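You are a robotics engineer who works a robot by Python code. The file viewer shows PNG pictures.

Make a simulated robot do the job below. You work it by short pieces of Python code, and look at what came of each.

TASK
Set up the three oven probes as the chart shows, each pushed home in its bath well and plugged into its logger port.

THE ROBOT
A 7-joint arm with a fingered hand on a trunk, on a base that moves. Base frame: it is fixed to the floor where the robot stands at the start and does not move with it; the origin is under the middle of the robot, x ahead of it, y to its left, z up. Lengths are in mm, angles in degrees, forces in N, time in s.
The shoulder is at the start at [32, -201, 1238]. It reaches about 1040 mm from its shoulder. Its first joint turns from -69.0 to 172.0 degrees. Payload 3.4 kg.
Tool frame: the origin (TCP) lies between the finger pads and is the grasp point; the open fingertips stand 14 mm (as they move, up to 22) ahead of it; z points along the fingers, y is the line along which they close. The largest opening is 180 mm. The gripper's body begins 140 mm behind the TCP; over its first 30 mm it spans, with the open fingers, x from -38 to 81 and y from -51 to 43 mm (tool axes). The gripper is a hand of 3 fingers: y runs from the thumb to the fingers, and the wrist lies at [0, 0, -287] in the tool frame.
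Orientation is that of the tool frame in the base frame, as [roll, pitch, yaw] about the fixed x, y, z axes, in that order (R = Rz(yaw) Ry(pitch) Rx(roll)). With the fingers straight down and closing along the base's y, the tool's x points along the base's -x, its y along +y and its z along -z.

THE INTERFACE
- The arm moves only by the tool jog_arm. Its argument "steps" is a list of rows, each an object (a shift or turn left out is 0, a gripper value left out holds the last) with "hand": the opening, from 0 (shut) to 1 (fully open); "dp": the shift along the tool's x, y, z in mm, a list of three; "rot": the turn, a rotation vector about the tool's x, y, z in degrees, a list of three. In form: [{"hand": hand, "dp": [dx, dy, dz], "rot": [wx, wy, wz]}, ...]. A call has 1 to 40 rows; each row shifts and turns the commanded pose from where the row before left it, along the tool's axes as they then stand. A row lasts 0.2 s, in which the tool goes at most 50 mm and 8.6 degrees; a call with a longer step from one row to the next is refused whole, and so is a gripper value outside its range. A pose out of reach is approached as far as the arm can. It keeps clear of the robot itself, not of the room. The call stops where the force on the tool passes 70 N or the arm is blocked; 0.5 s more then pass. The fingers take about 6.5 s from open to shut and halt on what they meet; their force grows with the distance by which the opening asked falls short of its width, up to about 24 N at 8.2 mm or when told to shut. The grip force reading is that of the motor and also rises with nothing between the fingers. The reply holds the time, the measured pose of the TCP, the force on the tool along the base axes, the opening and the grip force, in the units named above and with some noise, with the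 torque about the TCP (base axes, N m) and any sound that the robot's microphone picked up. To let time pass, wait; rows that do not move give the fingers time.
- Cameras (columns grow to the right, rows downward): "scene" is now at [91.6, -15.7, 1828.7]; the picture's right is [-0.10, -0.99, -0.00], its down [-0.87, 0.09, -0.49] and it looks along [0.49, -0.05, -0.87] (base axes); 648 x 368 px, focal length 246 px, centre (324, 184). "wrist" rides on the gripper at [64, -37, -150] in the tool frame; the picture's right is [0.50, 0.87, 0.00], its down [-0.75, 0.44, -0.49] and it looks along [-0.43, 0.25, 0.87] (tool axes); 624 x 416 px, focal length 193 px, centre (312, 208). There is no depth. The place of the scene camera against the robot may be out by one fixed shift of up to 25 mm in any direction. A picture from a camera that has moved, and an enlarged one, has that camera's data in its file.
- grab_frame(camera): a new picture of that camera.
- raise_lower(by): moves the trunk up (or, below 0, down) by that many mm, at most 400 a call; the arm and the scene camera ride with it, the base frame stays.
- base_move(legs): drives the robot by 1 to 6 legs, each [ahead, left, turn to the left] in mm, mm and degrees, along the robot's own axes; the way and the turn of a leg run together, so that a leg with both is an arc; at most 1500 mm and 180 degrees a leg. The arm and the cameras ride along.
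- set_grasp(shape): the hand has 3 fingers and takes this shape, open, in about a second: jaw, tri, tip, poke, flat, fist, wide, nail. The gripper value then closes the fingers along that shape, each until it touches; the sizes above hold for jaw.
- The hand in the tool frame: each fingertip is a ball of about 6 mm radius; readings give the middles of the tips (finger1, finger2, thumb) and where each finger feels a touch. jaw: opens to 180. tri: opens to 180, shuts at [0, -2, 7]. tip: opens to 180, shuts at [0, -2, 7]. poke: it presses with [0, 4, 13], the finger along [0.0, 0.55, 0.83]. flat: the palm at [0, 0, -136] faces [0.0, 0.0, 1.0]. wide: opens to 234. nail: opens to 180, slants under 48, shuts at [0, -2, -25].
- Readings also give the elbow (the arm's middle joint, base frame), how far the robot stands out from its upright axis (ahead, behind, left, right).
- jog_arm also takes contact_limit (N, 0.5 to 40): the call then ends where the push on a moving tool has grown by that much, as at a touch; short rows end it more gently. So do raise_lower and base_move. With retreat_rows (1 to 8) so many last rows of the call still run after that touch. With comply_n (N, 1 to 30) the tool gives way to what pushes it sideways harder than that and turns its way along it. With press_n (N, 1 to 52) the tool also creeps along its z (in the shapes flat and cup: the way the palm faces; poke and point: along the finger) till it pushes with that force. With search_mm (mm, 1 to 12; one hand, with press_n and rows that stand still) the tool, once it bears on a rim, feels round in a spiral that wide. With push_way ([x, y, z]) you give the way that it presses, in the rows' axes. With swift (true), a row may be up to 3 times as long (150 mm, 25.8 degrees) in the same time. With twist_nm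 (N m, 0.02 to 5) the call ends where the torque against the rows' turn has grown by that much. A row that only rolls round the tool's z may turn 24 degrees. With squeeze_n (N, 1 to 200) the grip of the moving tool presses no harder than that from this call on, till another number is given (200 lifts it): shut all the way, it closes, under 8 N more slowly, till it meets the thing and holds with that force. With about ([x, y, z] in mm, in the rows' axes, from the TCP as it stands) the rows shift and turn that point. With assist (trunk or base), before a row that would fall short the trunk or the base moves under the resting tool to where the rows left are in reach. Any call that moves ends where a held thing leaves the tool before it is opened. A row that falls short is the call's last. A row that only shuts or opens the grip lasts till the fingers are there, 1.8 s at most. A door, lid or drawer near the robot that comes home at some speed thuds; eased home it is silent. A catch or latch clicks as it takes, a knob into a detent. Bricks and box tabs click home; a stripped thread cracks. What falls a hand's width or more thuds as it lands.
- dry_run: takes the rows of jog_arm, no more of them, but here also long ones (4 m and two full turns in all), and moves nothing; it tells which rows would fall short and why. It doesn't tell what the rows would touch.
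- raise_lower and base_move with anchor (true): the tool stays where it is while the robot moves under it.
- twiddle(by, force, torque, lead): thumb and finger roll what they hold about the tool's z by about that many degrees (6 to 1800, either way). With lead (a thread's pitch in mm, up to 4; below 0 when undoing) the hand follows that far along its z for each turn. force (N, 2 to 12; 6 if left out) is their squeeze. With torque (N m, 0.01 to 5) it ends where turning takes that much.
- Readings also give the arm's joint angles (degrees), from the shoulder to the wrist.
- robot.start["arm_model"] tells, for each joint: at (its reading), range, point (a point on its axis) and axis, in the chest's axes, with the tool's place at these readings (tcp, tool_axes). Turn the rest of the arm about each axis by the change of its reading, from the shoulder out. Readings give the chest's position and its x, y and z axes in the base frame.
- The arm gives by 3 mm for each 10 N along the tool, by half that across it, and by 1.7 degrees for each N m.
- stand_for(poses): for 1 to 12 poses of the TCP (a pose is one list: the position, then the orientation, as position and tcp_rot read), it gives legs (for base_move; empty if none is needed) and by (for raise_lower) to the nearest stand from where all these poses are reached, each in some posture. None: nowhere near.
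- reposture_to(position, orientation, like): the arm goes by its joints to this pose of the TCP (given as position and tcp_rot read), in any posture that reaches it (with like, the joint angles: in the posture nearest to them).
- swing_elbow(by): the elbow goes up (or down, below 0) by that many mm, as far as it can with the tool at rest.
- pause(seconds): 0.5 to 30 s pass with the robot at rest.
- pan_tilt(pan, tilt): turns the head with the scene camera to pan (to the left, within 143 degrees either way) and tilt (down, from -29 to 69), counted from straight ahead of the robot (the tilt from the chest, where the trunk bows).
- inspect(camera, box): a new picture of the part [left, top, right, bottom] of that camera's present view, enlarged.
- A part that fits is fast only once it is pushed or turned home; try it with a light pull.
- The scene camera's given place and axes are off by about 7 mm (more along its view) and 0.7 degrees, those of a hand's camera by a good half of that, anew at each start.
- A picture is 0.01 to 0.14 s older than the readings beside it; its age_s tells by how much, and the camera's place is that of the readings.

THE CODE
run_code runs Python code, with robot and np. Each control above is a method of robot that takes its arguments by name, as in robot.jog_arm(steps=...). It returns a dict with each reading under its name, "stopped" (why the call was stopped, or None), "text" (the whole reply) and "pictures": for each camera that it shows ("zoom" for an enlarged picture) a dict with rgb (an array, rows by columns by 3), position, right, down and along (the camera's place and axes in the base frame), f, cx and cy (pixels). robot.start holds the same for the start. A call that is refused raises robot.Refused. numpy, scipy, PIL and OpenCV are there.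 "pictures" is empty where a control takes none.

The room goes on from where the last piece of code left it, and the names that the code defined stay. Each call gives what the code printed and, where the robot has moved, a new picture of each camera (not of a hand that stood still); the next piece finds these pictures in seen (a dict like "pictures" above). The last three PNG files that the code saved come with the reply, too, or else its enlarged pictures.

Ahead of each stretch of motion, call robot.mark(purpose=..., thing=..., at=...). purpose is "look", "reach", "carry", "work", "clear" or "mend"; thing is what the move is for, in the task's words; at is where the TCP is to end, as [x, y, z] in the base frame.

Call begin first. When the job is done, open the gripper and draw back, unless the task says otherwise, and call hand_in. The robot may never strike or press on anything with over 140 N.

Request:
begin()

```text
The code runs in /workdir/runs/start0.
clock: 0.0
position: [409.5, -172.6, 1143.4]
tcp_rot: [179.9, 0.0, 179.9]
contact_force: [-0.5, 0.5, -0.6]
torque: [0.02, 0.0, -0.05]
grip_width: 179.7
grip_force: 0.0
shape: jaw
fingertips: [[83.3, 48.1, 7.0], [-82.9, 48.6, 7.1], [0.5, -95.7, 7.3]]
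joint angles: [-17.5, 143.8, 28.6, 113.5, -43.8, 70.6, 128.9]
elbow: [166.7, -415.1, 1529.7]
trunk travel left (down, up): [-344.0, 198.0]
robot x, y, heading: [3.4, -0.2, -0.4]
stands out: [506.0, 255.0, 235.0, 506.0]
chest position: [14.1, -4.6, 1238.4]
chest axes: [[0.9991, 0.0002, -0.0418], [0.0, 1.0, 0.0041], [0.0418, -0.0041, 0.9991]]
head pan, tilt: [-5.7, 60.3]
at 0 s; pictures: scene, wrist
```

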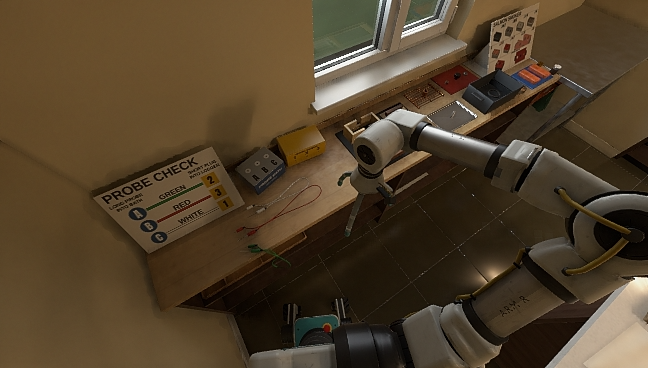

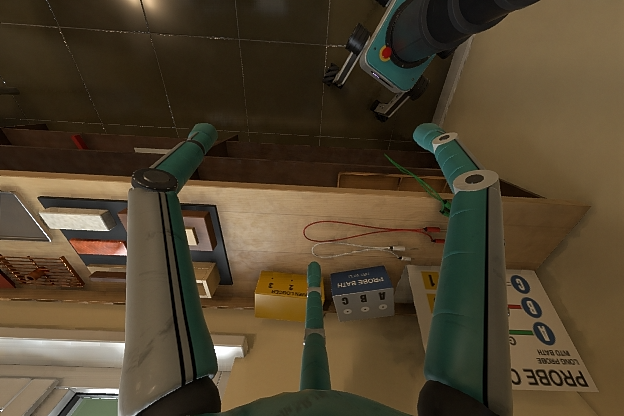

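```python
from PIL import Image
import json
def sv(p,name,scale=1):
    im=Image.fromarray(np.asarray(p['rgb']).astype(np.uint8))
    if scale!=1: im=im.resize((int(im.width*scale),int(im.height*scale)),Image.LANCZOS)
    im.save(name)
def info(p): return {k:(np.round(v,4).tolist() if k!='rgb' else v.shape) for k,v in p.items()}
print(robot.start.keys())
print(robot.start['arm_model'])
for k,p in robot.start['pictures'].items(): print(k,info(p))
r=robot.inspect(camera='scene',box=[85,140,255,260]); print(r['text']); z1=r['pictures']['zoom']; print(info(z1)); sv(z1,'a.png',1.5)
r=robot.inspect(camera='scene',box=[225,115,345,200]); z2=r['pictures']['zoom']; sv(z2,'b.png',1.5)
r=robot.inspect(camera='scene',box=[225,175,345,275]); z3=r['pictures']['zoom']; sv(z3,'c.png',1.5)
```

```text
dict_keys(['stopped', 'text', 'clock', 'position', 'tcp_rot', 'contact_force', 'torque', 'grip_width', 'grip_force', 'shape', 'fingertips', 'joint angles', 'elbow', 'trunk travel left (down, up)', 'robot x, y, heading', 'stands out', 'chest position', 'chest axes', 'head pan, tilt', 'pictures', 'arm_model'])
{'at': [-17.55, 143.81, 28.62, 113.53, -43.75, 70.62, 128.86], 'range': [[-66.0, 170.0], [-23.0, 147.0], [-147.0, 147.0], [2.0, 144.0], [-164.0, 164.0], [-115.0, 115.0], [-172.0, 172.0]], 'point': [[17.2, -121.0, 1.0], [17.2, -195.9, 1.3], [45.0, -263.7, 90.5], [139.7, -409.5, 298.7], [243.8, -354.9, 287.1], [383.2, -161.0, 211.6], [385.6, -161.4, 156.7]], 'axis': [[-0.0002, -1.0, 0.0041], [-0.9541, 0.0014, 0.2994], [0.2415, -0.5873, 0.7725], [-0.3017, 0.7111, 0.635], [0.7492, 0.5888, -0.3034], [-0.6257, 0.7794, -0.0325], [0.0437, -0.0067, -0.999]], 'slides': [False, False, False, False, False, False, False], 'tcp': [395.8, -162.9, -75.3], 'tool_axes': [[-0.999, 0.0012, -0.0437], [0.0014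, 1.0, -0.0066], [0.0437, -0.0067, -0.999]]}
scene {'position': [91.6, -15.7, 1828.7], 'right': [-0.1001, -0.995, -0.0038], 'down': [-0.8652, 0.0889, -0.4935], 'along': [0.4914, -0.0461, -0.8697], 'f': 245.6, 'cx': 324.0, 'cy': 184.0, 'age_s': 0.036, 'rgb': (368, 648, 3)}
wrist {'position': [343.8, -208.5, 1293.1], 'right': [-0.5, 0.866, 0.0022], 'down': [0.7542, 0.4342, 0.4925], 'along': [0.4255, 0.2479, -0.8704], 'f': 193.3, 'cx': 312.0, 'cy': 208.0, 'age_s': 0.052, 'rgb': (416, 624, 3)}
3.07 times; it has an f, cx and cy of its own
{'position': [91.6, -15.7, 1828.7], 'right': [-0.1001, -0.995, -0.0038], 'down': [-0.8652, 0.0889, -0.4935], 'along': [0.4914, -0.0461, -0.8697], 'f': 753.0, 'cx': 796.3, 'cy': 134.9, 'age_s': 0.036, 'rgb': (368, 648, 3)}
at 0 s; pictures: a.png, b.png, c.png
```

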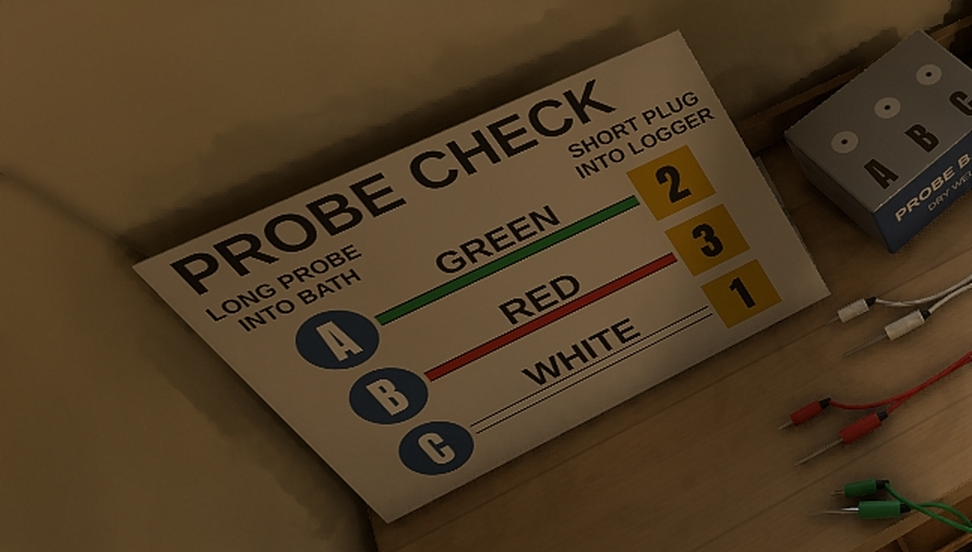

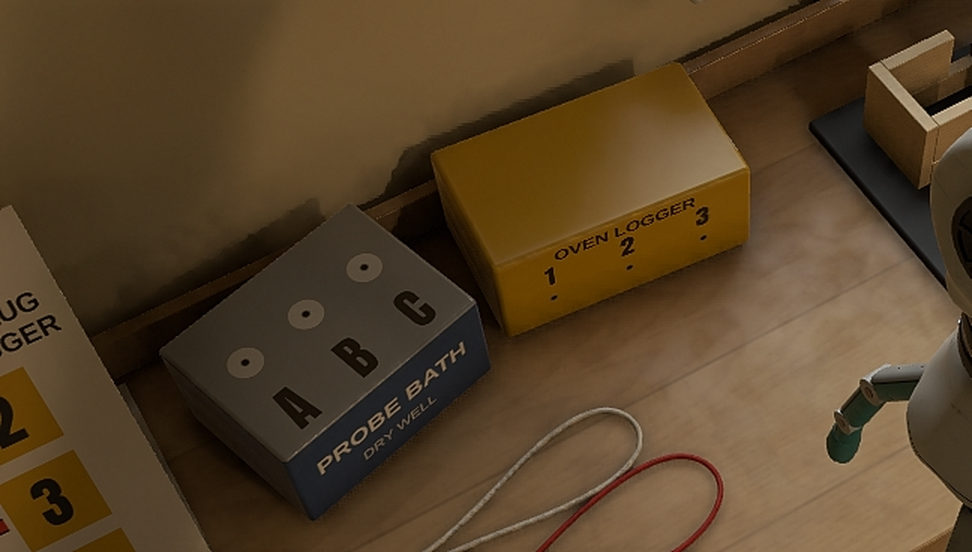

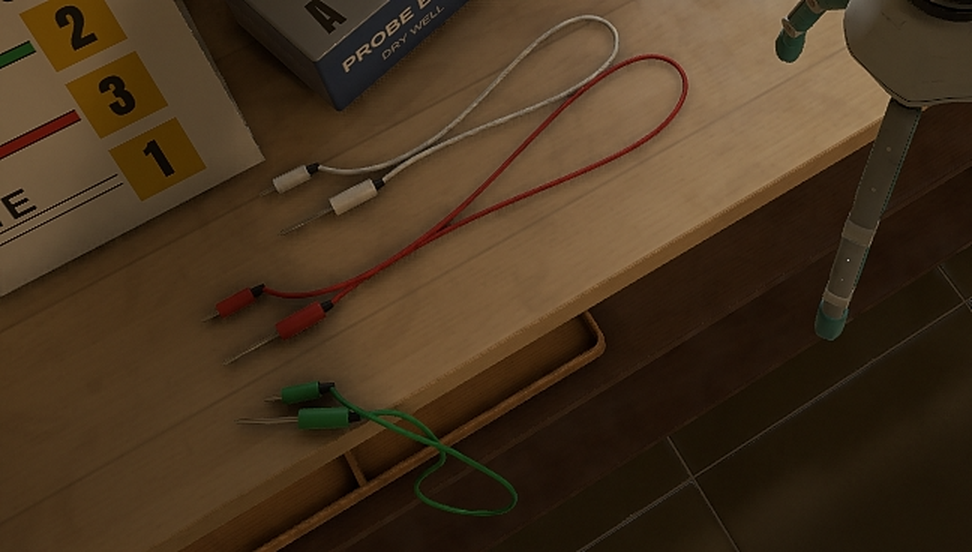

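```python
def insp(cam,box,name=None,scale=1.5):
    r=robot.inspect(camera=cam,box=box); z=r['pictures']['zoom']
    if name: sv(z,name,scale)
    return z
w1=insp('wrist',[245,250,400,335],'a.png'); print(info(w1))
w2=insp('wrist',[370,190,474,270],'b.png'); print(info(w2))
w3=insp('wrist',[290,140,490,280],'c.png'); print(info(w3))
print(info(z2));print(info(z3))
```

```text
{'position': [343.8, -208.5, 1293.1], 'right': [-0.5, 0.866, 0.0022], 'down': [0.7542, 0.4342, 0.4925], 'along': [0.4255, 0.2479, -0.8704], 'f': 778.0, 'cx': 269.7, 'cy': -132.2, 'age_s': 0.052, 'rgb': (416, 624, 3)}
{'position': [343.8, -208.5, 1293.1], 'right': [-0.5, 0.866, 0.0022], 'down': [0.7542, 0.4342, 0.4925], 'along': [0.4255, 0.2479, -0.8704], 'f': 1005.0, 'cx': -260.0, 'cy': 93.6, 'age_s': 0.052, 'rgb': (416, 624, 3)}
{'position': [343.8, -208.5, 1293.1], 'right': [-0.5, 0.866, 0.0022], 'down': [0.7542, 0.4342, 0.4925], 'along': [0.4255, 0.2479, -0.8704], 'f': 574.3, 'cx': 80.2, 'cy': 202.1, 'age_s': 0.052, 'rgb': (416, 624, 3)}
{'position': [91.6, -15.7, 1828.7], 'right': [-0.1001, -0.995, -0.0038], 'down': [-0.8652, 0.0889, -0.4935], 'along': [0.4914, -0.0461, -0.8697], 'f': 1063.1, 'cx': 492.8, 'cy': 298.7, 'age_s': 0.036, 'rgb': (368, 648, 3)}
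{'position': [91.6, -15.7, 1828.7], 'right': [-0.1001, -0.995, -0.0038], 'down': [-0.8652, 0.0889, -0.4935], 'along': [0.4914, -0.0461, -0.8697], 'f': 903.6, 'cx': 467.5, 'cy': 33.1, 'age_s': 0.036, 'rgb': (368, 648, 3)}
at 0 s; pictures: a.png, b.png, c.png
```

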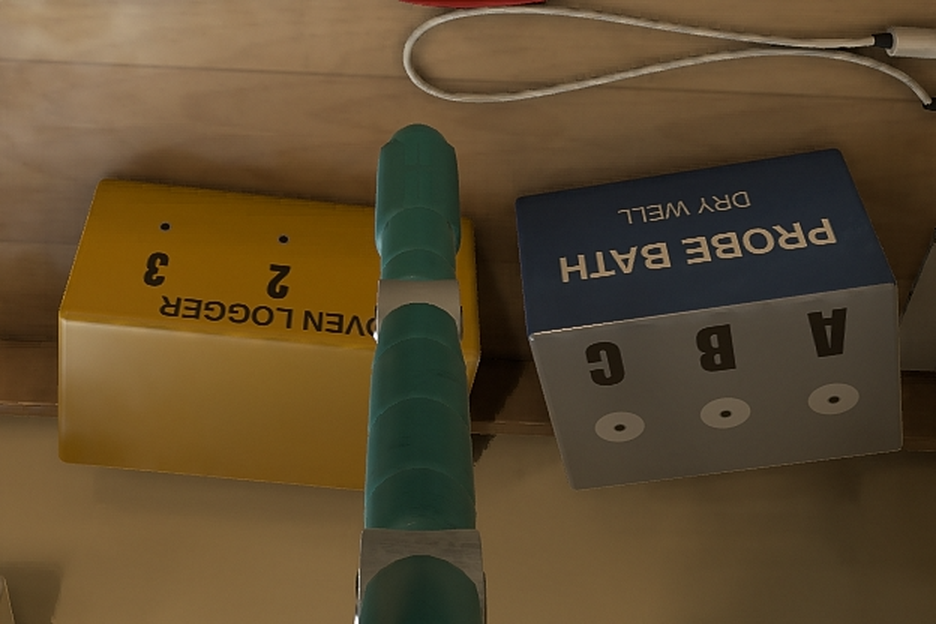

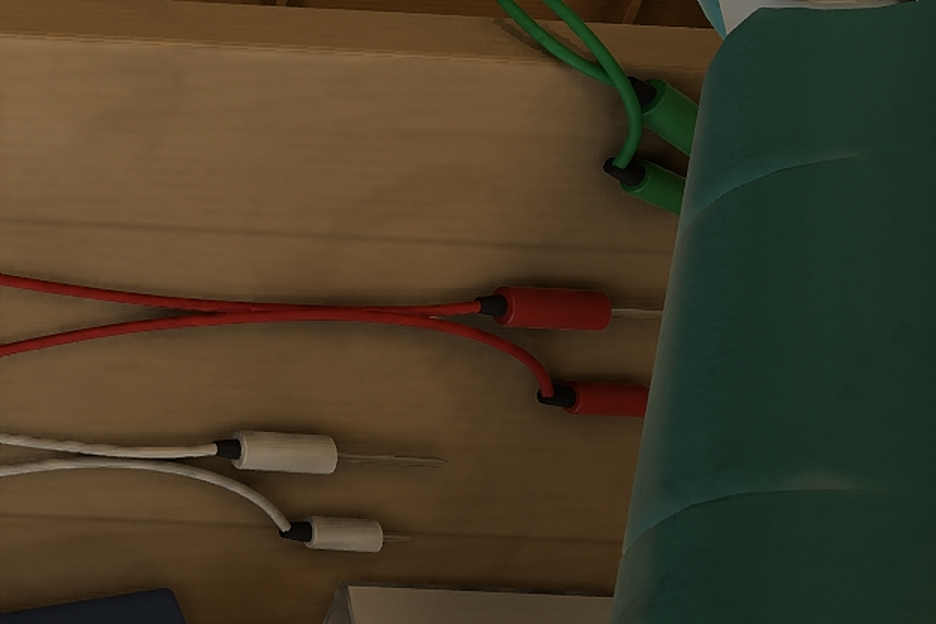

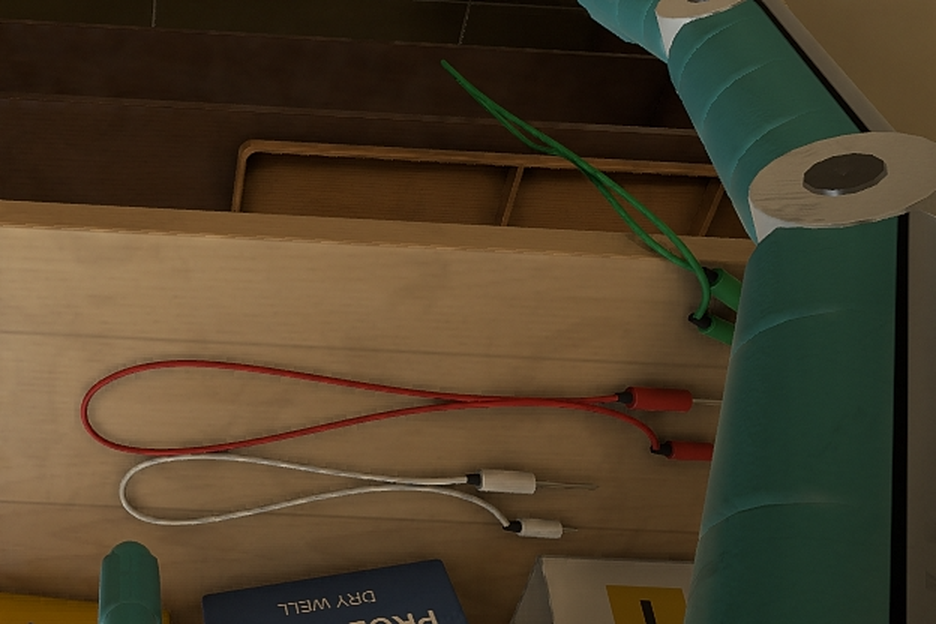

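```python
def ray(p,u,v,s=1.5):
    u=(u+0.0)/s; v=(v+0.0)/s
    d=np.array(p['along'])+np.array(p['right'])*(u-p['cx'])/p['f']+np.array(p['down'])*(v-p['cy'])/p['f']
    return np.array(p['position'],float),d/np.linalg.norm(d)
def tri(*rays):
    A=np.zeros((3,3));b=np.zeros(3)
    for o,d in rays:
        M=np.eye(3)-np.outer(d,d);A+=M;b+=M@o
    x=np.linalg.solve(A,b)
    return x,[round(float(np.linalg.norm(np.cross(x-o,d))),1) for o,d in rays]
def onz(r,z):
    o,d=r; return o+d*(z-o[2])/d[2]
def proj(p,X,s=1.5):
    d=np.array(X,float)-np.array(p['position']); zc=d@np.array(p['along'])
    return np.array([p['cx']+p['f']*(d@np.array(p['right']))/zc,p['cy']+p['f']*(d@np.array(p['down']))/zc])*s
np.set_printoptions(precision=1,suppress=True,linewidth=160)
P={
'A':((z2,245,362),(w1,834,399)),'B':((z2,306,314),(w1,726,413)),'C':((z2,364,267),(w1,620,427)),
'p2':((z2,629,267),(w1,283,239)),'p3':((z2,703,238),(w1,165,227)),
'bath top FL':((z2,287,461),(w1,895,282)),'bath top FR':((z2,476,301),(w1,530,333)),
'bath bot FL':((z2,313,520),(w1,838,149)),'bath bot FR':((z2,490,368),(w1,517,198)),
'bath top BL':((z2,160,352),(w1,902,449)),'bath top BR':((z2,353,204),(w1,576,490)),
'log top FR':((z2,749,168),(w1,60,314)),'log bot FR':((z2,748,240),(w1,101,180)),'log top BR':((z2,680,63),(w1,60,460)),
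'w probe front':((z3,333,206),(w2,336,455)),'w probe back':((z3,374,187),(w2,238,450)),'w probe tip':((z3,280,234),(w2,445,461)),
'w plug front':((z3,275,186),(w2,382,536)),'w plug back':((z3,307,172),(w2,309,532)),
'r probe front':((z3,278,330),(w2,610,311)),'r probe back':((z3,322,309),(w2,503,307)),
'r plug back':((z3,252,294),(w2,572,398)),
'g probe back':((z3,349,417),(w2,652,98)),'g plug back':((z3,319,389),(w2,637,179)),
}
for k,(a,b) in P.items(): print(k,*tri(ray(*a),ray(*b)))
```

```text
A [709.7 259.8 925. ] [6.2, 6.2]
B [745.4 219.5 925.1] [6.8, 6.8]
C [781.7 179.8 925. ] [7.3, 7.3]
p2 [807.4  -5.7 865.1] [8.8, 8.8]
p3 [825.  -64.  869.5] [9.4, 9.4]
bath top FL [630.4 230.1 921.7] [5.1, 5.1]
bath top FR [748.1 103.1 919.6] [7.0, 7.0]
bath bot FL [632.8 234.3 833.3] [5.3, 5.3]
bath bot FR [750.  105.9 831.9] [7.6, 7.6]
bath top BL [723.5 317.2 925.9] [6.6, 6.6]
bath top BR [834.2 187.3 929.3] [6.9, 6.9]
log top FR [ 839.5 -100.8  926.8] [8.9, 8.9]
log bot FR [838.6 -99.8 843.9] [9.6, 9.6]
log top BR [940.3 -59.2 932.4] [8.8, 8.8]
w probe front [541.5 234.6 842.2] [3.2, 3.2]
w probe back [559.  203.9 837.1] [5.1, 5.1]
w probe tip [523.1 275.6 840.2] [3.5, 3.5]
w plug front [563.9 281.  841.9] [3.5, 3.5]
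w plug back [577.2 257.3 838.1] [5.1, 5.1]
r probe front [441.4 271.6 844.5] [1.2, 1.2]
r probe back [459.1 241.5 838.2] [3.4, 3.4]
r plug back [476.  294.6 840.1] [3.5, 3.5]
g probe back [372.2 218.1 840.6] [1.8, 1.8]
g plug back [396.8 241.5 837.7] [2.5, 2.5]
at 0 s; pictures: none, as the robot has not moved
```

```python
s1=insp('scene',[310,105,450,245],'a.png')
s2=insp('scene',[140,200,440,368],'b.png')
s3=insp('scene',[215,198,323,259],'c.png',2)
for q in [(290,303),(340,298),(236,315),(250,360),(320,262),(400,215),(262,295)]:
    print(q,onz(ray(robot.start['pictures']['scene'],*q,s=1),0),onz(ray(robot.start['pictures']['scene'],*q,s=1),150))
for q in [(160,311),(147,257),(350,202),(560,80)]:
    print(q,onz(ray(robot.start['pictures']['scene'],*q,s=1),832))
```

```text
(290, 303) [233.6 206.6   0. ] [221.9 188.4 150. ]
(340, 298) [ 230.2 -131.6    0. ] [ 218.8 -122.1  150. ]
(236, 315) [197.9 562.6   0. ] [189.2 515.2 150. ]
(250, 360) [-55.7 459.2   0. ] [-43.6 420.3 150. ]
(320, 262) [480.5 -18.7   0. ] [448.6 -18.4 150. ]
(400, 215) [ 779.9 -687.4    0. ] [ 723.4 -632.3  150. ]
(262, 295) [302.  395.1   0. ] [284.8 361.4 150. ]
(160, 311) [190.  574.2 832. ]
(147, 257) [392.9 670.  832. ]
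(350, 202) [ 550.6 -175.1  832. ]
(560, 80) [ 1234.1 -1575.7   832. ]
at 0 s; pictures: a.png, b.png, c.png
```

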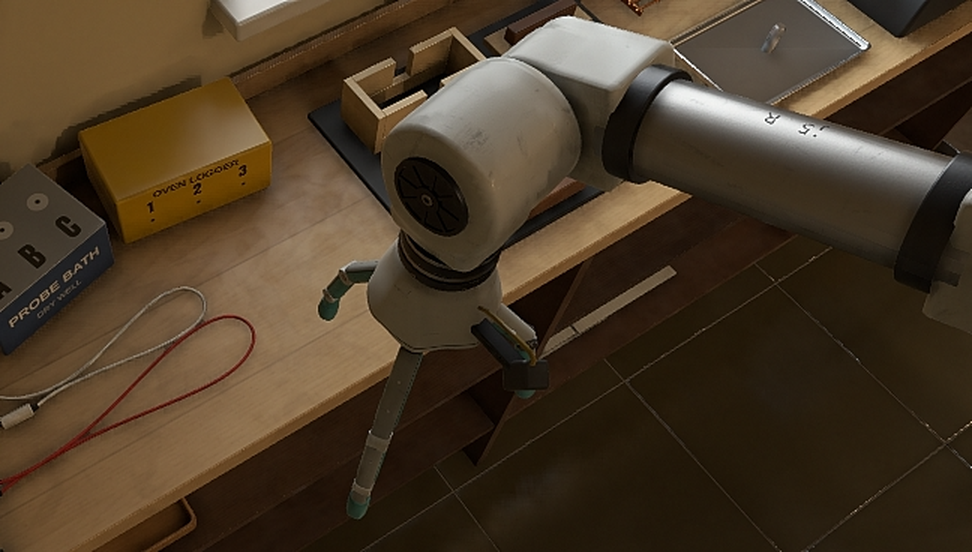

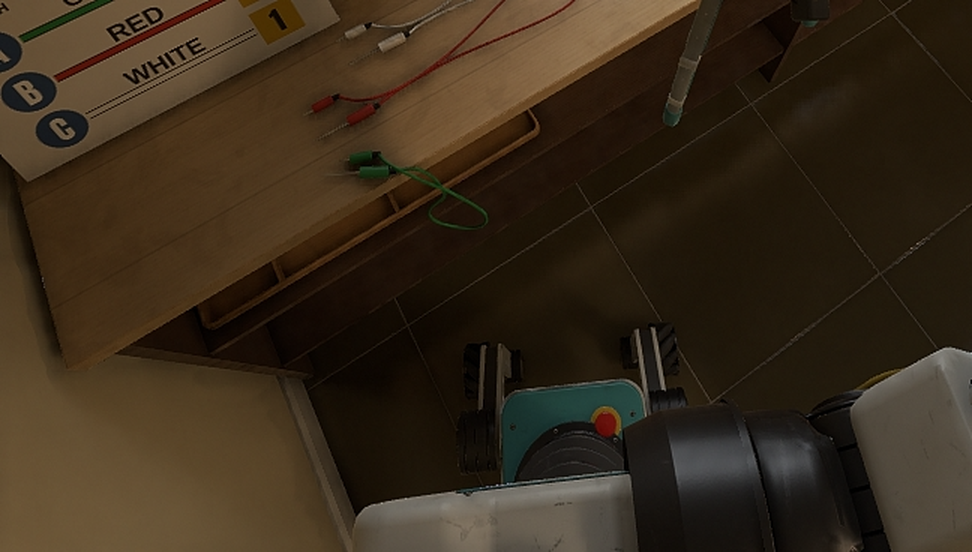

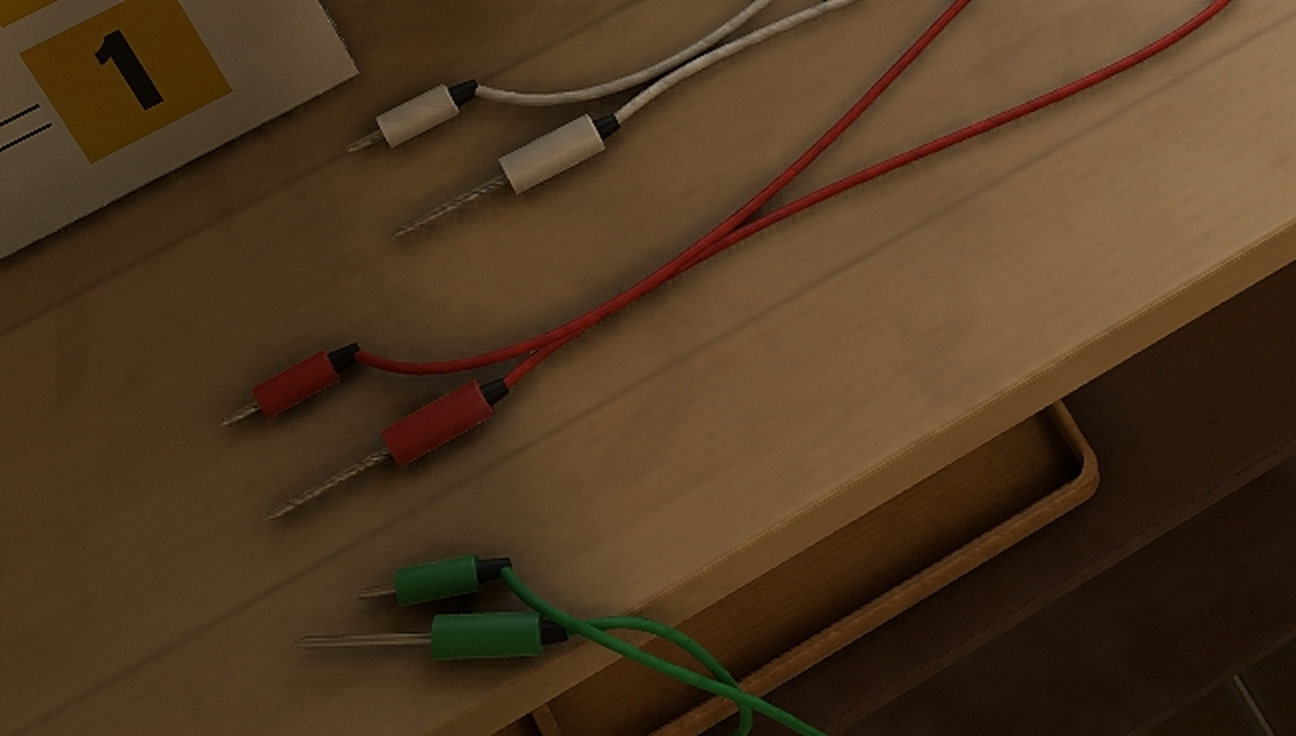

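```python
from scipy.spatial.transform import Rotation as Rot
pts={'wplug':[(346,151),(383,132),(451,100),(475,89)],'wprobe':[(393,237),(508,176),(596,132),(617,121)],
'rplug':[(221,425),(260,403),(332,366),(357,352)],'rprobe':[(268,518),(392,449),(485,397),(506,386)],
'gplug':[(359,595),(397,588),(477,572),(510,567)],'gprobe':[(297,642),(432,637),(541,634),(567,631)]}
for k,v in pts.items():
    X=[onz(ray(s3,*q,s=2),840) for q in v]
    d=X[0]-X[2]
    print(k,'center',(X[1]+X[2])/2,'len',[round(np.linalg.norm(X[i]-X[i+1]),1) for i in range(3)],'head',round(np.degrees(np.arctan2(d[1],d[0])),1))
for a,b in [((432,615),(432,659)),((396,569),(399,606)),((499,158),(517,193)),((376,117),(391,147))]:
    print(np.linalg.norm(onz(ray(s3,*a,s=2),840)-onz(ray(s3,*b,s=2),840)))
print('edge',[onz(ray(s3,*q,s=2),832) for q in [(440,722),(1290,222)]])
def hd(a): return np.array([np.cos(np.radians(a)),np.sin(np.radians(a)),0.])
UP=np.array([0,0,1.])
def frame(x,z):
    z=np.array(z,float);z/=np.linalg.norm(z);x=np.array(x,float);x=x-z*(x@z);x/=np.linalg.norm(x)
    return np.column_stack([x,np.cross(z,x),z])
def rpy(R): return Rot.from_matrix(R).as_euler('xyz',degrees=True).tolist()
def RM(e): return Rot.from_euler('xyz',e,degrees=True).as_matrix()
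def pose(p,R): return [float(v) for v in p]+rpy(R)
poses=[pose([550,220,850],frame(-hd(117),-UP)),pose([370,235,850],frame(-hd(87),-UP)),
pose([710,260,955],frame(UP,hd(43)-0.01*UP)),pose([782,180,955],frame(UP,hd(43)-0.01*UP)),
pose([810,-68,875],frame(-hd(17),-UP)),pose([775,48,875],frame(-hd(17),-UP))]
for q in poses: print(robot.stand_for(poses=[q])['text'])
print(robot.stand_for(poses=poses)['text'])
```

```text
wplug center [565.4 268.5 840. ] len [np.float64(14.4), np.float64(26.3), np.float64(9.3)] head 114.1
wprobe center [545.2 218.8 840. ] len [np.float64(44.8), np.float64(34.5), np.float64(8.4)] head 115.2
rplug center [466.4 305.6 840. ] len [np.float64(14.5), np.float64(26.5), np.float64(9.5)] head 115.5
rprobe center [447.4 255.4 840. ] len [np.float64(45.6), np.float64(34.9), np.float64(7.9)] head 116.3
gplug center [392.1 253.5 840. ] len [np.float64(12.7), np.float64(26.8), np.float64(11.1)] head 95.6
gprobe center [371.6 236.2 840. ] len [np.float64(45.0), np.float64(36.4), np.float64(8.6)] head 86.1
14.816800898158442
12.872445178774672
16.051331431102774
14.005591573696694
edge [array([346.5, 252.5, 832. ]), array([494.8, -45.9, 832. ])]
legs: [[75.0, 75.0, 0.0]]
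by: 0.0
legs: []
by: 0.0
legs: []
by: 0.0
legs: []
by: -100.0
legs: [[150.0, 0.0, 0.0]]
by: -200.0
legs: [[150.0, 0.0, 0.0]]
by: -200.0
legs: [[150.0, 0.0, 0.0]]
by: -200.0
at 0 s; pictures: scene, wrist
```

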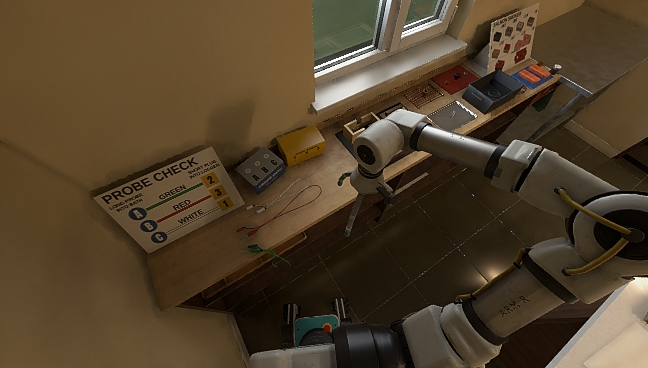

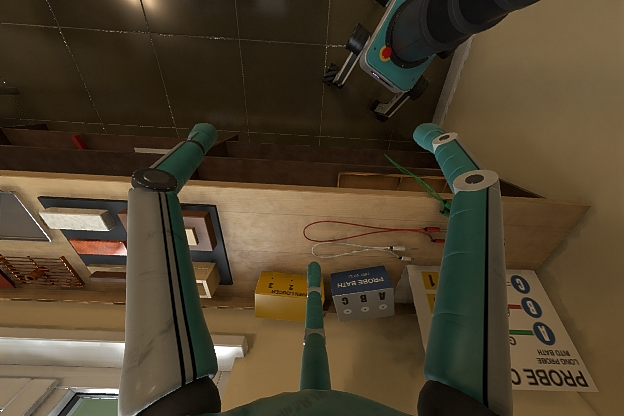

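```python
N=hd(26.4);L=hd(116.4)
def T(p): p=np.array(p,float); return np.array([p@N,p@L,p[2]])
def W(n,l,z): return N*n+L*l+UP*z
robot.mark(purpose='reach',thing='white probe',at=[540,45,1143])
last=robot.base_move(legs=[[100,0,26]])
print(last['text'])
```

```text
clock: 2.0
position: [541.6, 46.2, 1143.3]
tcp_rot: [179.8, -0.2, -154.2]
contact_force: [0.5, 0.4, 0.4]
torque: [0.0, 0.02, 0.03]
grip_width: 179.7
grip_force: 0.1
shape: jaw
fingertips: [[83.3, 48.1, 7.0], [-82.9, 48.6, 7.1], [0.5, -95.7, 7.3]]
joint angles: [-17.6, 143.7, 28.6, 113.5, -43.7, 70.7, 128.8]
elbow: [427.7, -281.1, 1527.3]
trunk travel left (down, up): [-344.0, 198.0]
robot x, y, heading: [100.1, 20.6, 25.7]
stands out: [507.0, 281.0, 264.0, 507.0]
chest position: [113.7, 25.6, 1238.2]
chest axes: [[0.8992, 0.4356, -0.0421], [-0.4358, 0.9, 0.0042], [0.0397, 0.0146, 0.9991]]
head pan, tilt: [-5.7, 60.3]
at 2 s; pictures: scene, wrist
```

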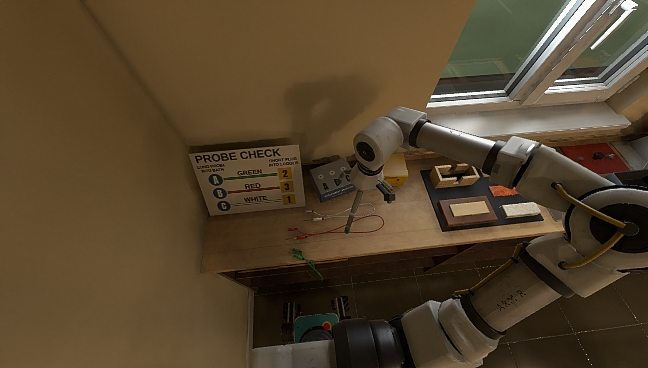

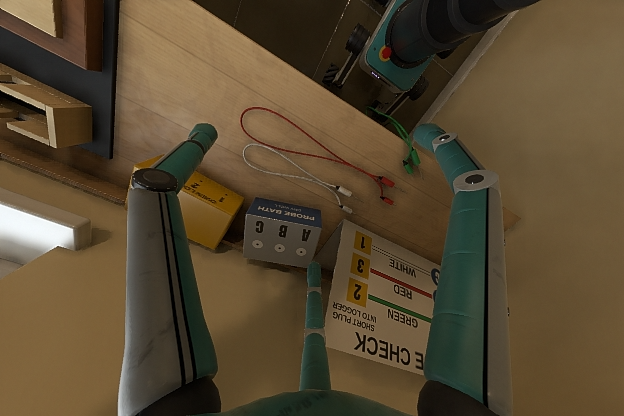

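```python
V={}  # stored views
def view(key,cam,box,name=None,scale=1.5):
    z=insp(cam,box,name,scale); z=dict(z); z['cam']=cam; z['tcp']=np.array(last['position']); z['R']=RM(last['tcp_rot']); V[key]=z; return z
for k,z in dict(w1=w1,w2=w2,w3=w3).items():
    z=dict(z); z['cam']='wrist'; z['tcp']=np.array(robot.start['position']); z['R']=RM(robot.start['tcp_rot']); V[k]=z
for k,z in dict(z2=z2,z3=z3,s3=s3).items():
    z=dict(z); z['cam']='scene'; V[k]=z
view('w4','wrist',[170,165,330,272],'a.png')
view('w5','wrist',[310,140,430,220],'b.png')
view('s4','scene',[270,155,370,275],'c.png',2)
print(info(seen['wrist']),info(seen['scene']))
```

```text
{'position': [499.9, -15.3, 1292.4], 'right': [-0.8277, 0.5611, 0.0046], 'down': [0.4901, 0.7191, 0.4927], 'along': [0.2731, 0.4101, -0.8702], 'f': 193.3, 'cx': 312.0, 'cy': 208.0, 'age_s': 0.03, 'rgb': (416, 624, 3)} {'position': [187.2, 48.1, 1828.7], 'right': [0.3435, -0.9391, -0.0039], 'down': [-0.8176, -0.297, -0.4932], 'along': [0.462, 0.1727, -0.8699], 'f': 245.6, 'cx': 324.0, 'cy': 184.0, 'age_s': 0.047, 'rgb': (368, 648, 3)}
at 2 s; pictures: a.png, b.png, c.png
```

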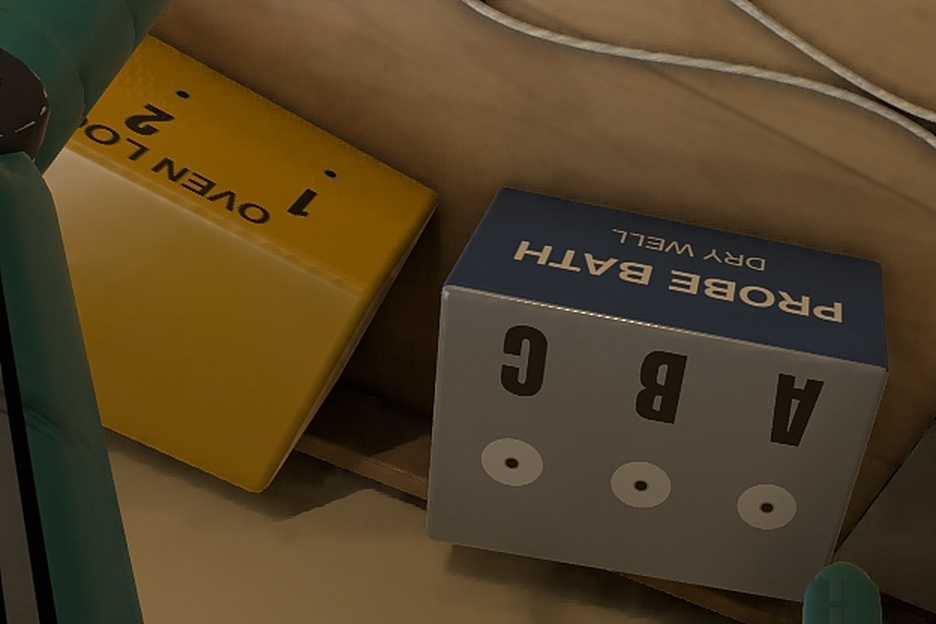

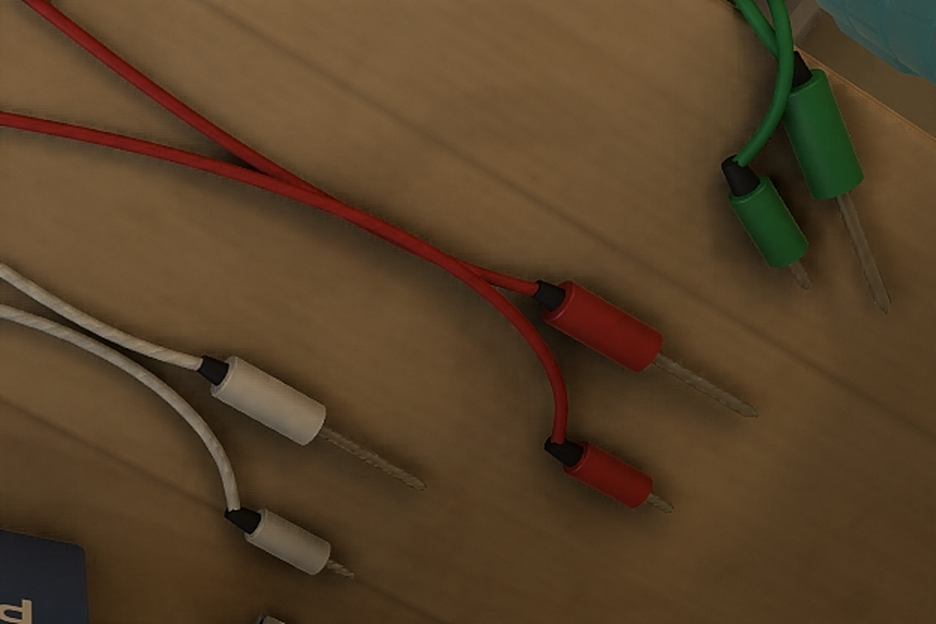

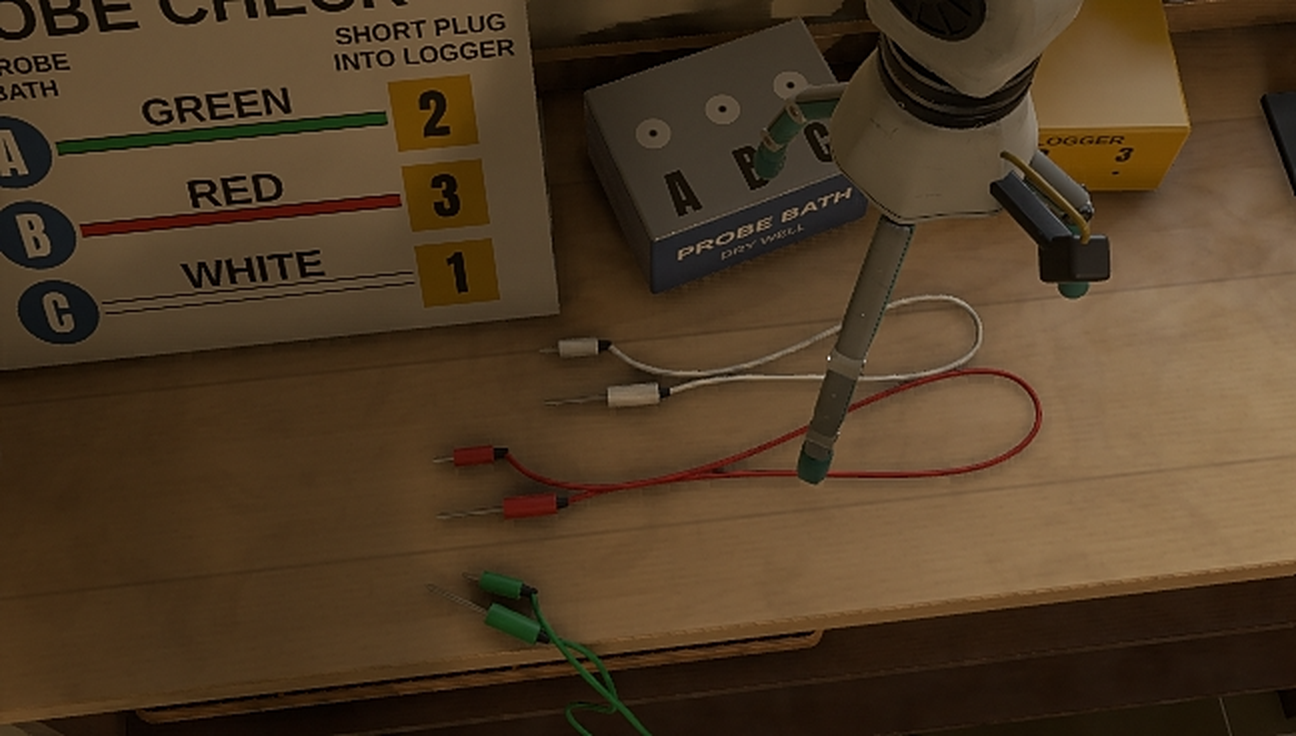

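```python
from scipy.spatial.transform import Slerp
def cur(): return np.array(last['position'],float),RM(last['tcp_rot'])
def rows_from(path,start=None):
    p,R=start if start is not None else cur(); rows=[]
    for q,S,h in path:
        r={'dp':(R.T@(np.array(q)-p)).tolist(),'rot':Rot.from_matrix(R.T@S).as_rotvec(degrees=True).tolist()}
        if h is not None: r['hand']=float(h)
        rows.append(r); p,R=np.array(q,float),S
    return rows
def seg(p0,R0,p1,R1,h=None,v=25,w=6,n=None):
    rv=Rot.from_matrix(R0.T@R1).as_rotvec()
    if n is None: n=max(1,int(np.ceil(max(np.linalg.norm(np.array(p1)-p0)/v,np.degrees(np.linalg.norm(rv))/w))))
    return [(p0+(np.array(p1)-p0)*t,R0@Rot.from_rotvec(rv*t).as_matrix(),h) for t in np.arange(1,n+1)/n]
def chain(wps,start=None):
    p,R=start if start is not None else cur(); path=[]
    for wp in wps:
        q=np.array(wp['p'],float); S=wp.get('R',R)
        path+=seg(p,R,q,S,wp.get('h'),wp.get('v',25),wp.get('w',6),wp.get('n')); p,R=q,S
    return path
def brief(r):
    print('stopped',r['stopped'],'| pos',r['position'],'rot',r['tcp_rot'],'F',r['contact_force'],'w',r['grip_width'],'gf',r['grip_force'])
    print('  tips',r['fingertips'],'J',r['joint angles'],'elbow',r['elbow'])
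    skip=('clock','position','tcp_rot','contact_force','grip_width','grip_force','shape','fingertips','joint angles','elbow','trunk travel','robot x','stands out','chest','head pan')
    for l in r['text'].split('\n'):
        if not l.startswith(skip): print('  ',l)
def go(wps,**kw):
    global last
    rows=rows_from(chain(wps)); last=robot.jog_arm(steps=rows,**kw); print(len(rows),'rows'); brief(last); return last
def dry(wps):
    print(robot.dry_run(steps=rows_from(chain([dict(w,n=w.get('n',3)) for w in wps])))['text'])
for k,(a,b) in {'A':((w1,834,399),(V['w4'],766.5,508)),'B':((w1,726,413),(V['w4'],640.5,485.5)),'C':((w1,620,427),(V['w4'],512,463)),'p2':((w1,283,239),(V['w4'],182,94.5)),
 'wf':((w2,336,455),(V['w5'],314,424)),'wtip':((w2,445,461),(V['w5'],427,489))}.items(): print(k,*tri(ray(*a),ray(*b)))
Rp=frame(-hd(115.5),-UP)
dry([dict(p=[545,220,930],R=Rp),dict(p=[545,220,845],R=Rp),dict(p=[545,220,900],R=Rp),dict(p=[780,180,1010],R=frame(UP,hd(35)),n=8),dict(p=[780,180,950])])
dry([dict(p=[545,220,930],R=Rp),dict(p=[780,-70,900],R=frame(-hd(17),-UP),n=8),dict(p=[810,-68,870])])
```

```text
A [695.2 231.9 947.9] [0.8, 0.8]
B [729.6 193.8 948. ] [0.7, 0.7]
C [764.5 156.4 947.6] [0.4, 0.4]
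p2 [790.7 -20.3 890. ] [0.2, 0.2]
wf [533.1 205.  871.8] [2.0, 2.0]
wtip [515.7 246.1 868.7] [0.6, 0.6]
would fall short: row 3, 4, 5, 6, 7, 8, 9, 10, 11, 12, 13, 14, 15, 16, 17, 18, 19, 20 (row 3: joint 1, 2 at its end (1 is at the shoulder); short by 71.0 mm and 22.0 degrees; another posture of the arm reaches the last pose; with assist the robot looks for a place from which the rows are in reach)
fingertips at the last pose, as now bent (base frame): [[812.0, 144.0, 1035.0], [813.0, 144.0, 869.0], [730.0, 262.0, 951.0]]
would fall short: row 3, 4, 5 (row 3: joint 1, 2 at its end (1 is at the shoulder); short by 71.0 mm and 22.0 degrees; another posture of the arm reaches the last pose; with assist the robot looks for a place from which the rows are in reach)
fingertips at the last pose, as now bent (base frame): [[716.0, -47.0, 864.0], [875.0, 2.0, 864.0], [837.0, -160.0, 864.0]]
at 2 s; pictures: scene, wrist
```

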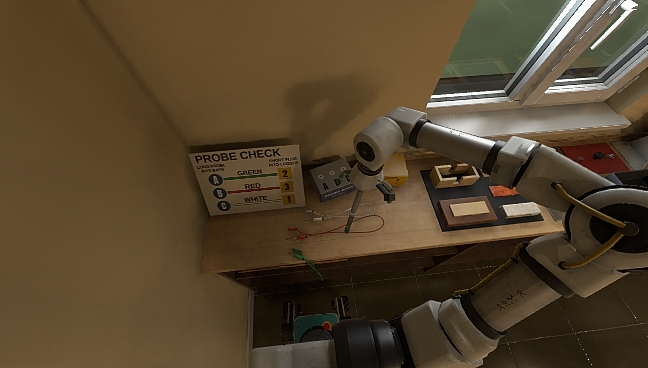

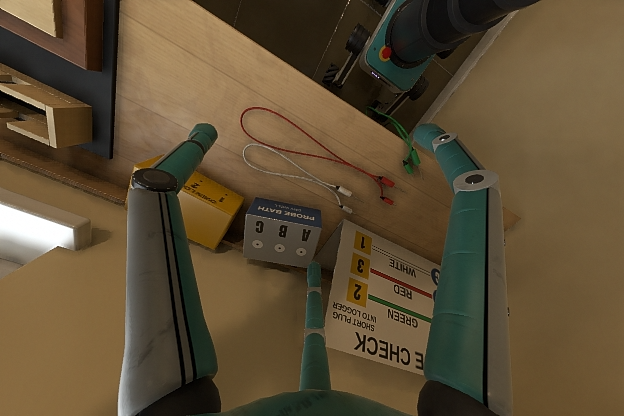

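```python
from scipy.optimize import least_squares
AM=robot.start['arm_model']
q0=np.array(AM['at']);PT=np.array(AM['point']);AX=np.array(AM['axis']);RG=np.array(AM['range'])
TA=np.array(AM['tool_axes']).T;TC=np.array(AM['tcp'])
def fk(q,dz=0):
    R=np.array(last['chest axes']).T; t=np.array(last['chest position'])+UP*dz; P=[]
    for i in range(7):
        P.append(R@PT[i]+t)
        Q=Rot.from_rotvec(AX[i]/np.linalg.norm(AX[i])*np.radians(q[i]-q0[i])).as_matrix()
        t=t+R@(PT[i]-Q@PT[i]); R=R@Q
    return R@TC+t,R@TA,P
p,R,Pj=fk(last['joint angles']); print(p,rpy(R),[T(x) for x in Pj])
def ik(p,R,seed,ez=None,dz=0,wt=0.02):
    seed=np.clip(np.array(seed,float),RG[:,0]+.1,RG[:,1]-.1)
    def f(q):
        a,b,P=fk(q,dz)
        e=[a-p,5*Rot.from_matrix(b@R.T).as_rotvec(degrees=True),wt*(q-seed)]
        if ez is not None: e.append([0.1*(P[3][2]-ez)])
        return np.concatenate(e)
    s=least_squares(f,seed,bounds=(RG[:,0],RG[:,1]))
    return s.x,np.linalg.norm(s.fun[:6]),T(fk(s.x,dz)[2][3])
targets={'hoverW':([540,195,980],Rp),'pickW':([540,195,875],Rp),'pickG':([375,215,875],frame(-hd(86),-UP)),
'C':([765,156,985],frame(UP,hd(35))),'A':([695,232,985],frame(UP,hd(35))),'Atop':([695,232,985],frame(-hd(60),-UP)),'Ctop':([765,156,985],frame(-hd(60),-UP)),
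'p1':([760,32,897],frame(-hd(17),-UP)),'p3':([795,-82,897],frame(-hd(17),-UP)),'p3t':([795,-82,897],frame(-hd(17),-UP+1.7*hd(17)))}
for k,(p,R) in targets.items():
    for ez in (1150,1280,1400):
        print(k,ez,*ik(np.array(p,float),R,[60,50,-10,80,0,40,30],ez))
```

```text
[ 537.5   49.9 1145.5] [-179.94986941653858, -0.04071470617491371, -154.25828459657063] [array([ 129.3, -148.8, 1238. ]), array([ 128.5, -223.7, 1238. ]), array([ 159.4, -292.3, 1325.5]), array([ 261.5, -440.4, 1528.5]), array([ 365.6, -386.9, 1512.8]), array([ 503.8, -194. , 1432.6]), array([ 503.7, -194.1, 1377.7])]
hoverW 1150 [  75.6   28.7  -63.6  101.1 -101.6  110.2   67.2] 0.014205766333456776 [ 467.5 -386.7 1150.5]
hoverW 1280 [ 99.8  32.4 -95.4 100.9 -84.   87.5  68.4] 0.01150893476268803 [ 466.1 -406.5 1279.6]
hoverW 1400 [ 122.1   26.2 -125.2  101.8  -66.1   66.1   62.5] 0.009993699474707277 [ 445.9 -373.3 1399.1]
pickW 1150 [  76.6   32.   -80.7  100.1 -102.9   93.1   67. ] 0.014594128300311543 [ 458.4 -404.2 1150.1]
pickW 1280 [ 101.2   29.1 -113.1   99.8  -85.2   70.3   68.6] 0.014372863840298197 [ 475.1 -388.7 1279.4]
pickW 1400 [ 121.5   15.8 -143.1  101.2  -61.6   45.8   60.2] 0.013244057272450802 [ 468.  -313.  1398.9]
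pickG 1150 [  78.5   19.6  -87.8  114.6 -102.9   93.1  124.3] 0.022903523142458446 [ 490.3 -326.1 1149.9]
pickG 1280 [ 100.3   15.8 -109.9  114.3  -90.2   70.7  127. ] 0.025087038489428826 [ 504.1 -303.2 1279.6]
pickG 1400 [ 120.1    5.1 -130.3  114.8  -74.4   46.7  123. ] 0.028976491338870244 [ 479.  -236.7 1399.4]
C 1150 [  8.   38.5 -34.1 113.  -48.3 -31.5 172. ] 4.213323769153872 [ 183.6 -449.7  929.8]
C 1280 [  8.7  39.6 -35.2 113.5 -47.3 -32.4 172. ] 6.637719820263374 [ 186.9 -455.1  934.4]
C 1400 [  9.5  40.5 -36.2 113.9 -46.4 -33.3 172. ] 8.887887701246736 [ 190.  -459.9  938.8]
A 1150 [ -7.6 -23.  -10.9 124.6   3.  -29.2  63.2] 0.3458016995895765 [100.6 -67.4 886. ]
A 1280 [ -7.6 -23.  -10.9 124.6   2.9 -29.1  63.2] 0.5184444333884101 [100.4 -67.4 886. ]
A 1400 [ -7.7 -23.  -10.9 124.6   2.8 -29.1  63.3] 0.6790550690614569 [100.2 -67.4 886. ]
Atop 1150 [  75.7   20.5  -52.8   70.1 -117.1  112.3   94.8] 0.01972134544544702 [ 486.9 -338.2 1151.2]
Atop 1280 [ 99.7  25.6 -97.9  68.9 -82.1  88.1  98.5] 0.012448229647694388 [ 485.4 -365.  1279.7]
Atop 1400 [ 121.4   16.3 -140.5   71.9  -46.6   65.6   88.7] 0.010166983320736133 [ 467.4 -315.3 1398.7]
Ctop 1150 [  74.7   27.1  -47.5   65.7 -120.5  112.5   82.2] 0.02223450553616914 [ 470.4 -381.  1151.5]
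Ctop 1280 [100.2  32.8 -99.7  64.2 -81.6  88.1  86.6] 0.010842627666242294 [ 464.9 -408.7 1279.6]
Ctop 1400 [ 122.    22.3 -147.    67.6  -43.6   66.2   76.4] 0.045121216615134616 [ 455.6 -356.5 1394.4]
p1 1150 [  71.    48.   -63.6   78.3 -105.9   96.9  124.8] 0.017742371874658044 [ 390.8 -493.2 1150.2]
p1 1280 [ 103.7   47.7 -117.3   78.1  -78.2   73.5  125.6] 0.017670463398968324 [ 403.2 -491.9 1278.9]
p1 1400 [ 119.2   38.8 -147.    79.6  -58.    58.7  119.7] 0.2990408933161642 [ 415.5 -454.2 1354.5]
p3 1150 [-66.  124.6  45.6  76.  -70.6  68.3 110.9] 0.6852283135664123 [ 354.5 -529.5 1305. ]
p3 1280 [-66.  124.8  45.5  75.8 -70.5  68.3 110.9] 0.110716298317565 [ 355.2 -528.9 1305.2]
p3 1400 [-50.1 143.1   4.3  80.1 -34.8  48.2  95.4] 0.02020668192440429 [ 390.6 -455.4 1401.3]
p3t 1150 [ 10.4  79.8 -47.6 124.2 -13.2 -49.1   7.6] 0.015044075674568298 [ 159.1 -598.4 1150.2]
p3t 1280 [ 102.7   80.9 -147.   123.1  -18.7  -49.6   26.8] 0.18521349629149614 [ 206.8 -601.6 1225.5]
p3t 1400 [ 102.8   80.8 -147.   123.1  -18.5  -49.6   26.7] 0.5995388406149129 [ 207.2 -601.5 1225.7]
at 2 s; pictures: none, as the robot has not moved
```

```python
def sols(p,R,ez,dz=0):
    out=[]
    for s in ([60,40,-60,100,-100,60,60],[40,50,-50,100,-30,-40,-100],[40,50,-50,100,-30,-40,100],[40,50,-50,100,120,40,-50],[40,50,-50,100,-140,40,-100],[40,50,-50,100,60,-40,0]):
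        q,e,el=ik(np.array(p,float),R,s,ez,dz,wt=0.005)
        if e<0.05 and abs(el[2]-ez)<20 and not any(np.abs(q-o[0]).max()<5 for o in out): out.append((q,el))
    return out
for h in (20,40,60,80):
  for up in (1,-1):
    for ez in (1020,1120,1220):
        for q,el in sols([730,194,985],frame(up*UP,hd(h)),ez): print(h,up,ez,q,el)
```

```text
20 1 1020 [  47.3   41.8  -89.3  112.9  -44.9  -82.  -167.2] [ 344.4 -458.1 1020. ]
20 1 1020 [ 44.4  42.6 -69.9 127.3 145.3  81.7  -8.1] [ 337.9 -463.9 1019.9]
20 1 1120 [  73.3   39.5 -120.9  114.8  -33.1  -94.4 -150.2] [ 418.2 -450.  1119.9]
20 1 1120 [ 71.   41.1 -99.5 126.  153.5  94.1   8.9] [ 413.6 -455.8 1119.9]
20 1 1220 [  93.8   27.9 -147.   117.6  -18.1 -103.2 -129.8] [ 475.6 -392.  1219.9]
20 -1 1020 [ 47.2  41.8 -89.3 112.9 -44.9 -82.   12.9] [ 344.3 -458.2 1019.9]
20 -1 1120 [  73.3   39.5 -120.9  114.8  -33.1  -94.4   29.8] [ 418.2 -450.1 1119.9]
20 -1 1120 [  71.    41.1  -99.5  126.   153.5   94.1 -171.1] [ 413.6 -455.8 1120. ]
20 -1 1220 [  93.8   28.  -147.   117.6  -18.1 -103.2   50.2] [ 475.5 -392.1 1219.8]
40 1 1020 [  31.5   52.8  -67.9  113.   -55.7  -45.2 -162.3] [ 261.5 -513.3 1020. ]
40 1 1020 [ 27.8  52.8 -48.2 127.7 152.   44.8 -11.3] [ 253.3 -517.  1020. ]
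40 1 1120 [  65.7   55.6 -109.3  113.4  -52.6  -60.4 -145.7] [ 337.5 -526.1 1119.9]
40 1 1120 [ 62.1  57.2 -89.4 128.6 146.4  59.8  10.2] [ 329.  -531.8 1119.9]
40 1 1220 [  94.    44.8 -145.8  114.4  -45.6  -75.6 -129.2] [ 412.4 -484.8 1219.9]
40 1 1220 [  92.5   47.6 -126.4  128.5  147.4   74.8   28.8] [ 404.5 -493.1 1219.9]
40 -1 1020 [ 31.5  52.8 -67.8 113.  -55.7 -45.1  17.8] [ 261.4 -513.3 1019.9]
40 -1 1120 [  65.7   55.6 -109.2  113.4  -52.7  -60.4   34.3] [ 337.4 -526.2 1119.9]
40 -1 1120 [  62.1   57.2  -89.5  128.6  146.3   59.8 -169.7] [ 329.  -531.9 1120. ]
40 -1 1220 [  94.    44.8 -145.8  114.4  -45.6  -75.6   50.8] [ 412.3 -484.9 1219.8]
40 -1 1220 [  92.5   47.6 -126.5  128.5  147.4   74.8 -151.2] [ 404.6 -493.1 1219.9]
60 1 1120 [  54.7   64.2  -85.4  103.2  -91.9  -25.9 -110. ] [ 282.5 -557.5 1120. ]
60 1 1120 [ 50.8  65.5 -74.4 122.9 132.1  25.   23.6] [ 271.4 -562.4 1119.9]
60 1 1220 [  93.7   56.7 -137.1  103.5  -78.5  -47.1 -106.9] [ 355.3 -535.7 1219.9]
60 1 1220 [  92.6   59.5 -127.   123.9  123.4   45.6   44.2] [ 342.9 -544.3 1219.8]
60 -1 1120 [ 54.7  64.2 -85.4 103.2 -91.9 -25.9  70. ] [ 282.5 -557.5 1119.9]
60 -1 1220 [  93.7   56.7 -137.1  103.4  -78.5  -47.1   73.1] [ 355.3 -535.7 1219.8]
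80 1 1020 [ 24.5  54.1 -46.4  97.7  -8.1  24.4 149.8] [ 238.2 -523.  1020.1]
80 1 1020 [ 21.8  53.4 -27.2 108.  129.8 -24.5  18.1] [ 233.2 -524.8 1020.1]
80 1 1120 [ 53.8  64.7 -85.3 107.7  47.7  23.9 104.9] [ 278.1 -559.5 1119.9]
80 1 1220 [  92.4   58.3 -124.9   90.  -125.9  -40.7  -61.2] [ 350.1 -539.4 1219.8]
80 1 1220 [  93.3   59.9 -133.1  110.2   76.3   39.3   87.6] [ 338.7 -547.1 1219.8]
80 -1 1020 [ 24.4  54.1 -46.3  97.6  -8.3  24.5 -30.1] [ 238.2 -522.8 1019.8]
80 -1 1120 [ 53.8  64.7 -85.2 107.7  47.7  23.9 -75. ] [ 278.1 -559.4 1119.7]
80 -1 1220 [  93.3   59.9 -133.1  110.2   76.3   39.4  -92.4] [ 338.8 -547.  1219.8]
at 2 s; pictures: none, as the robot has not moved
```

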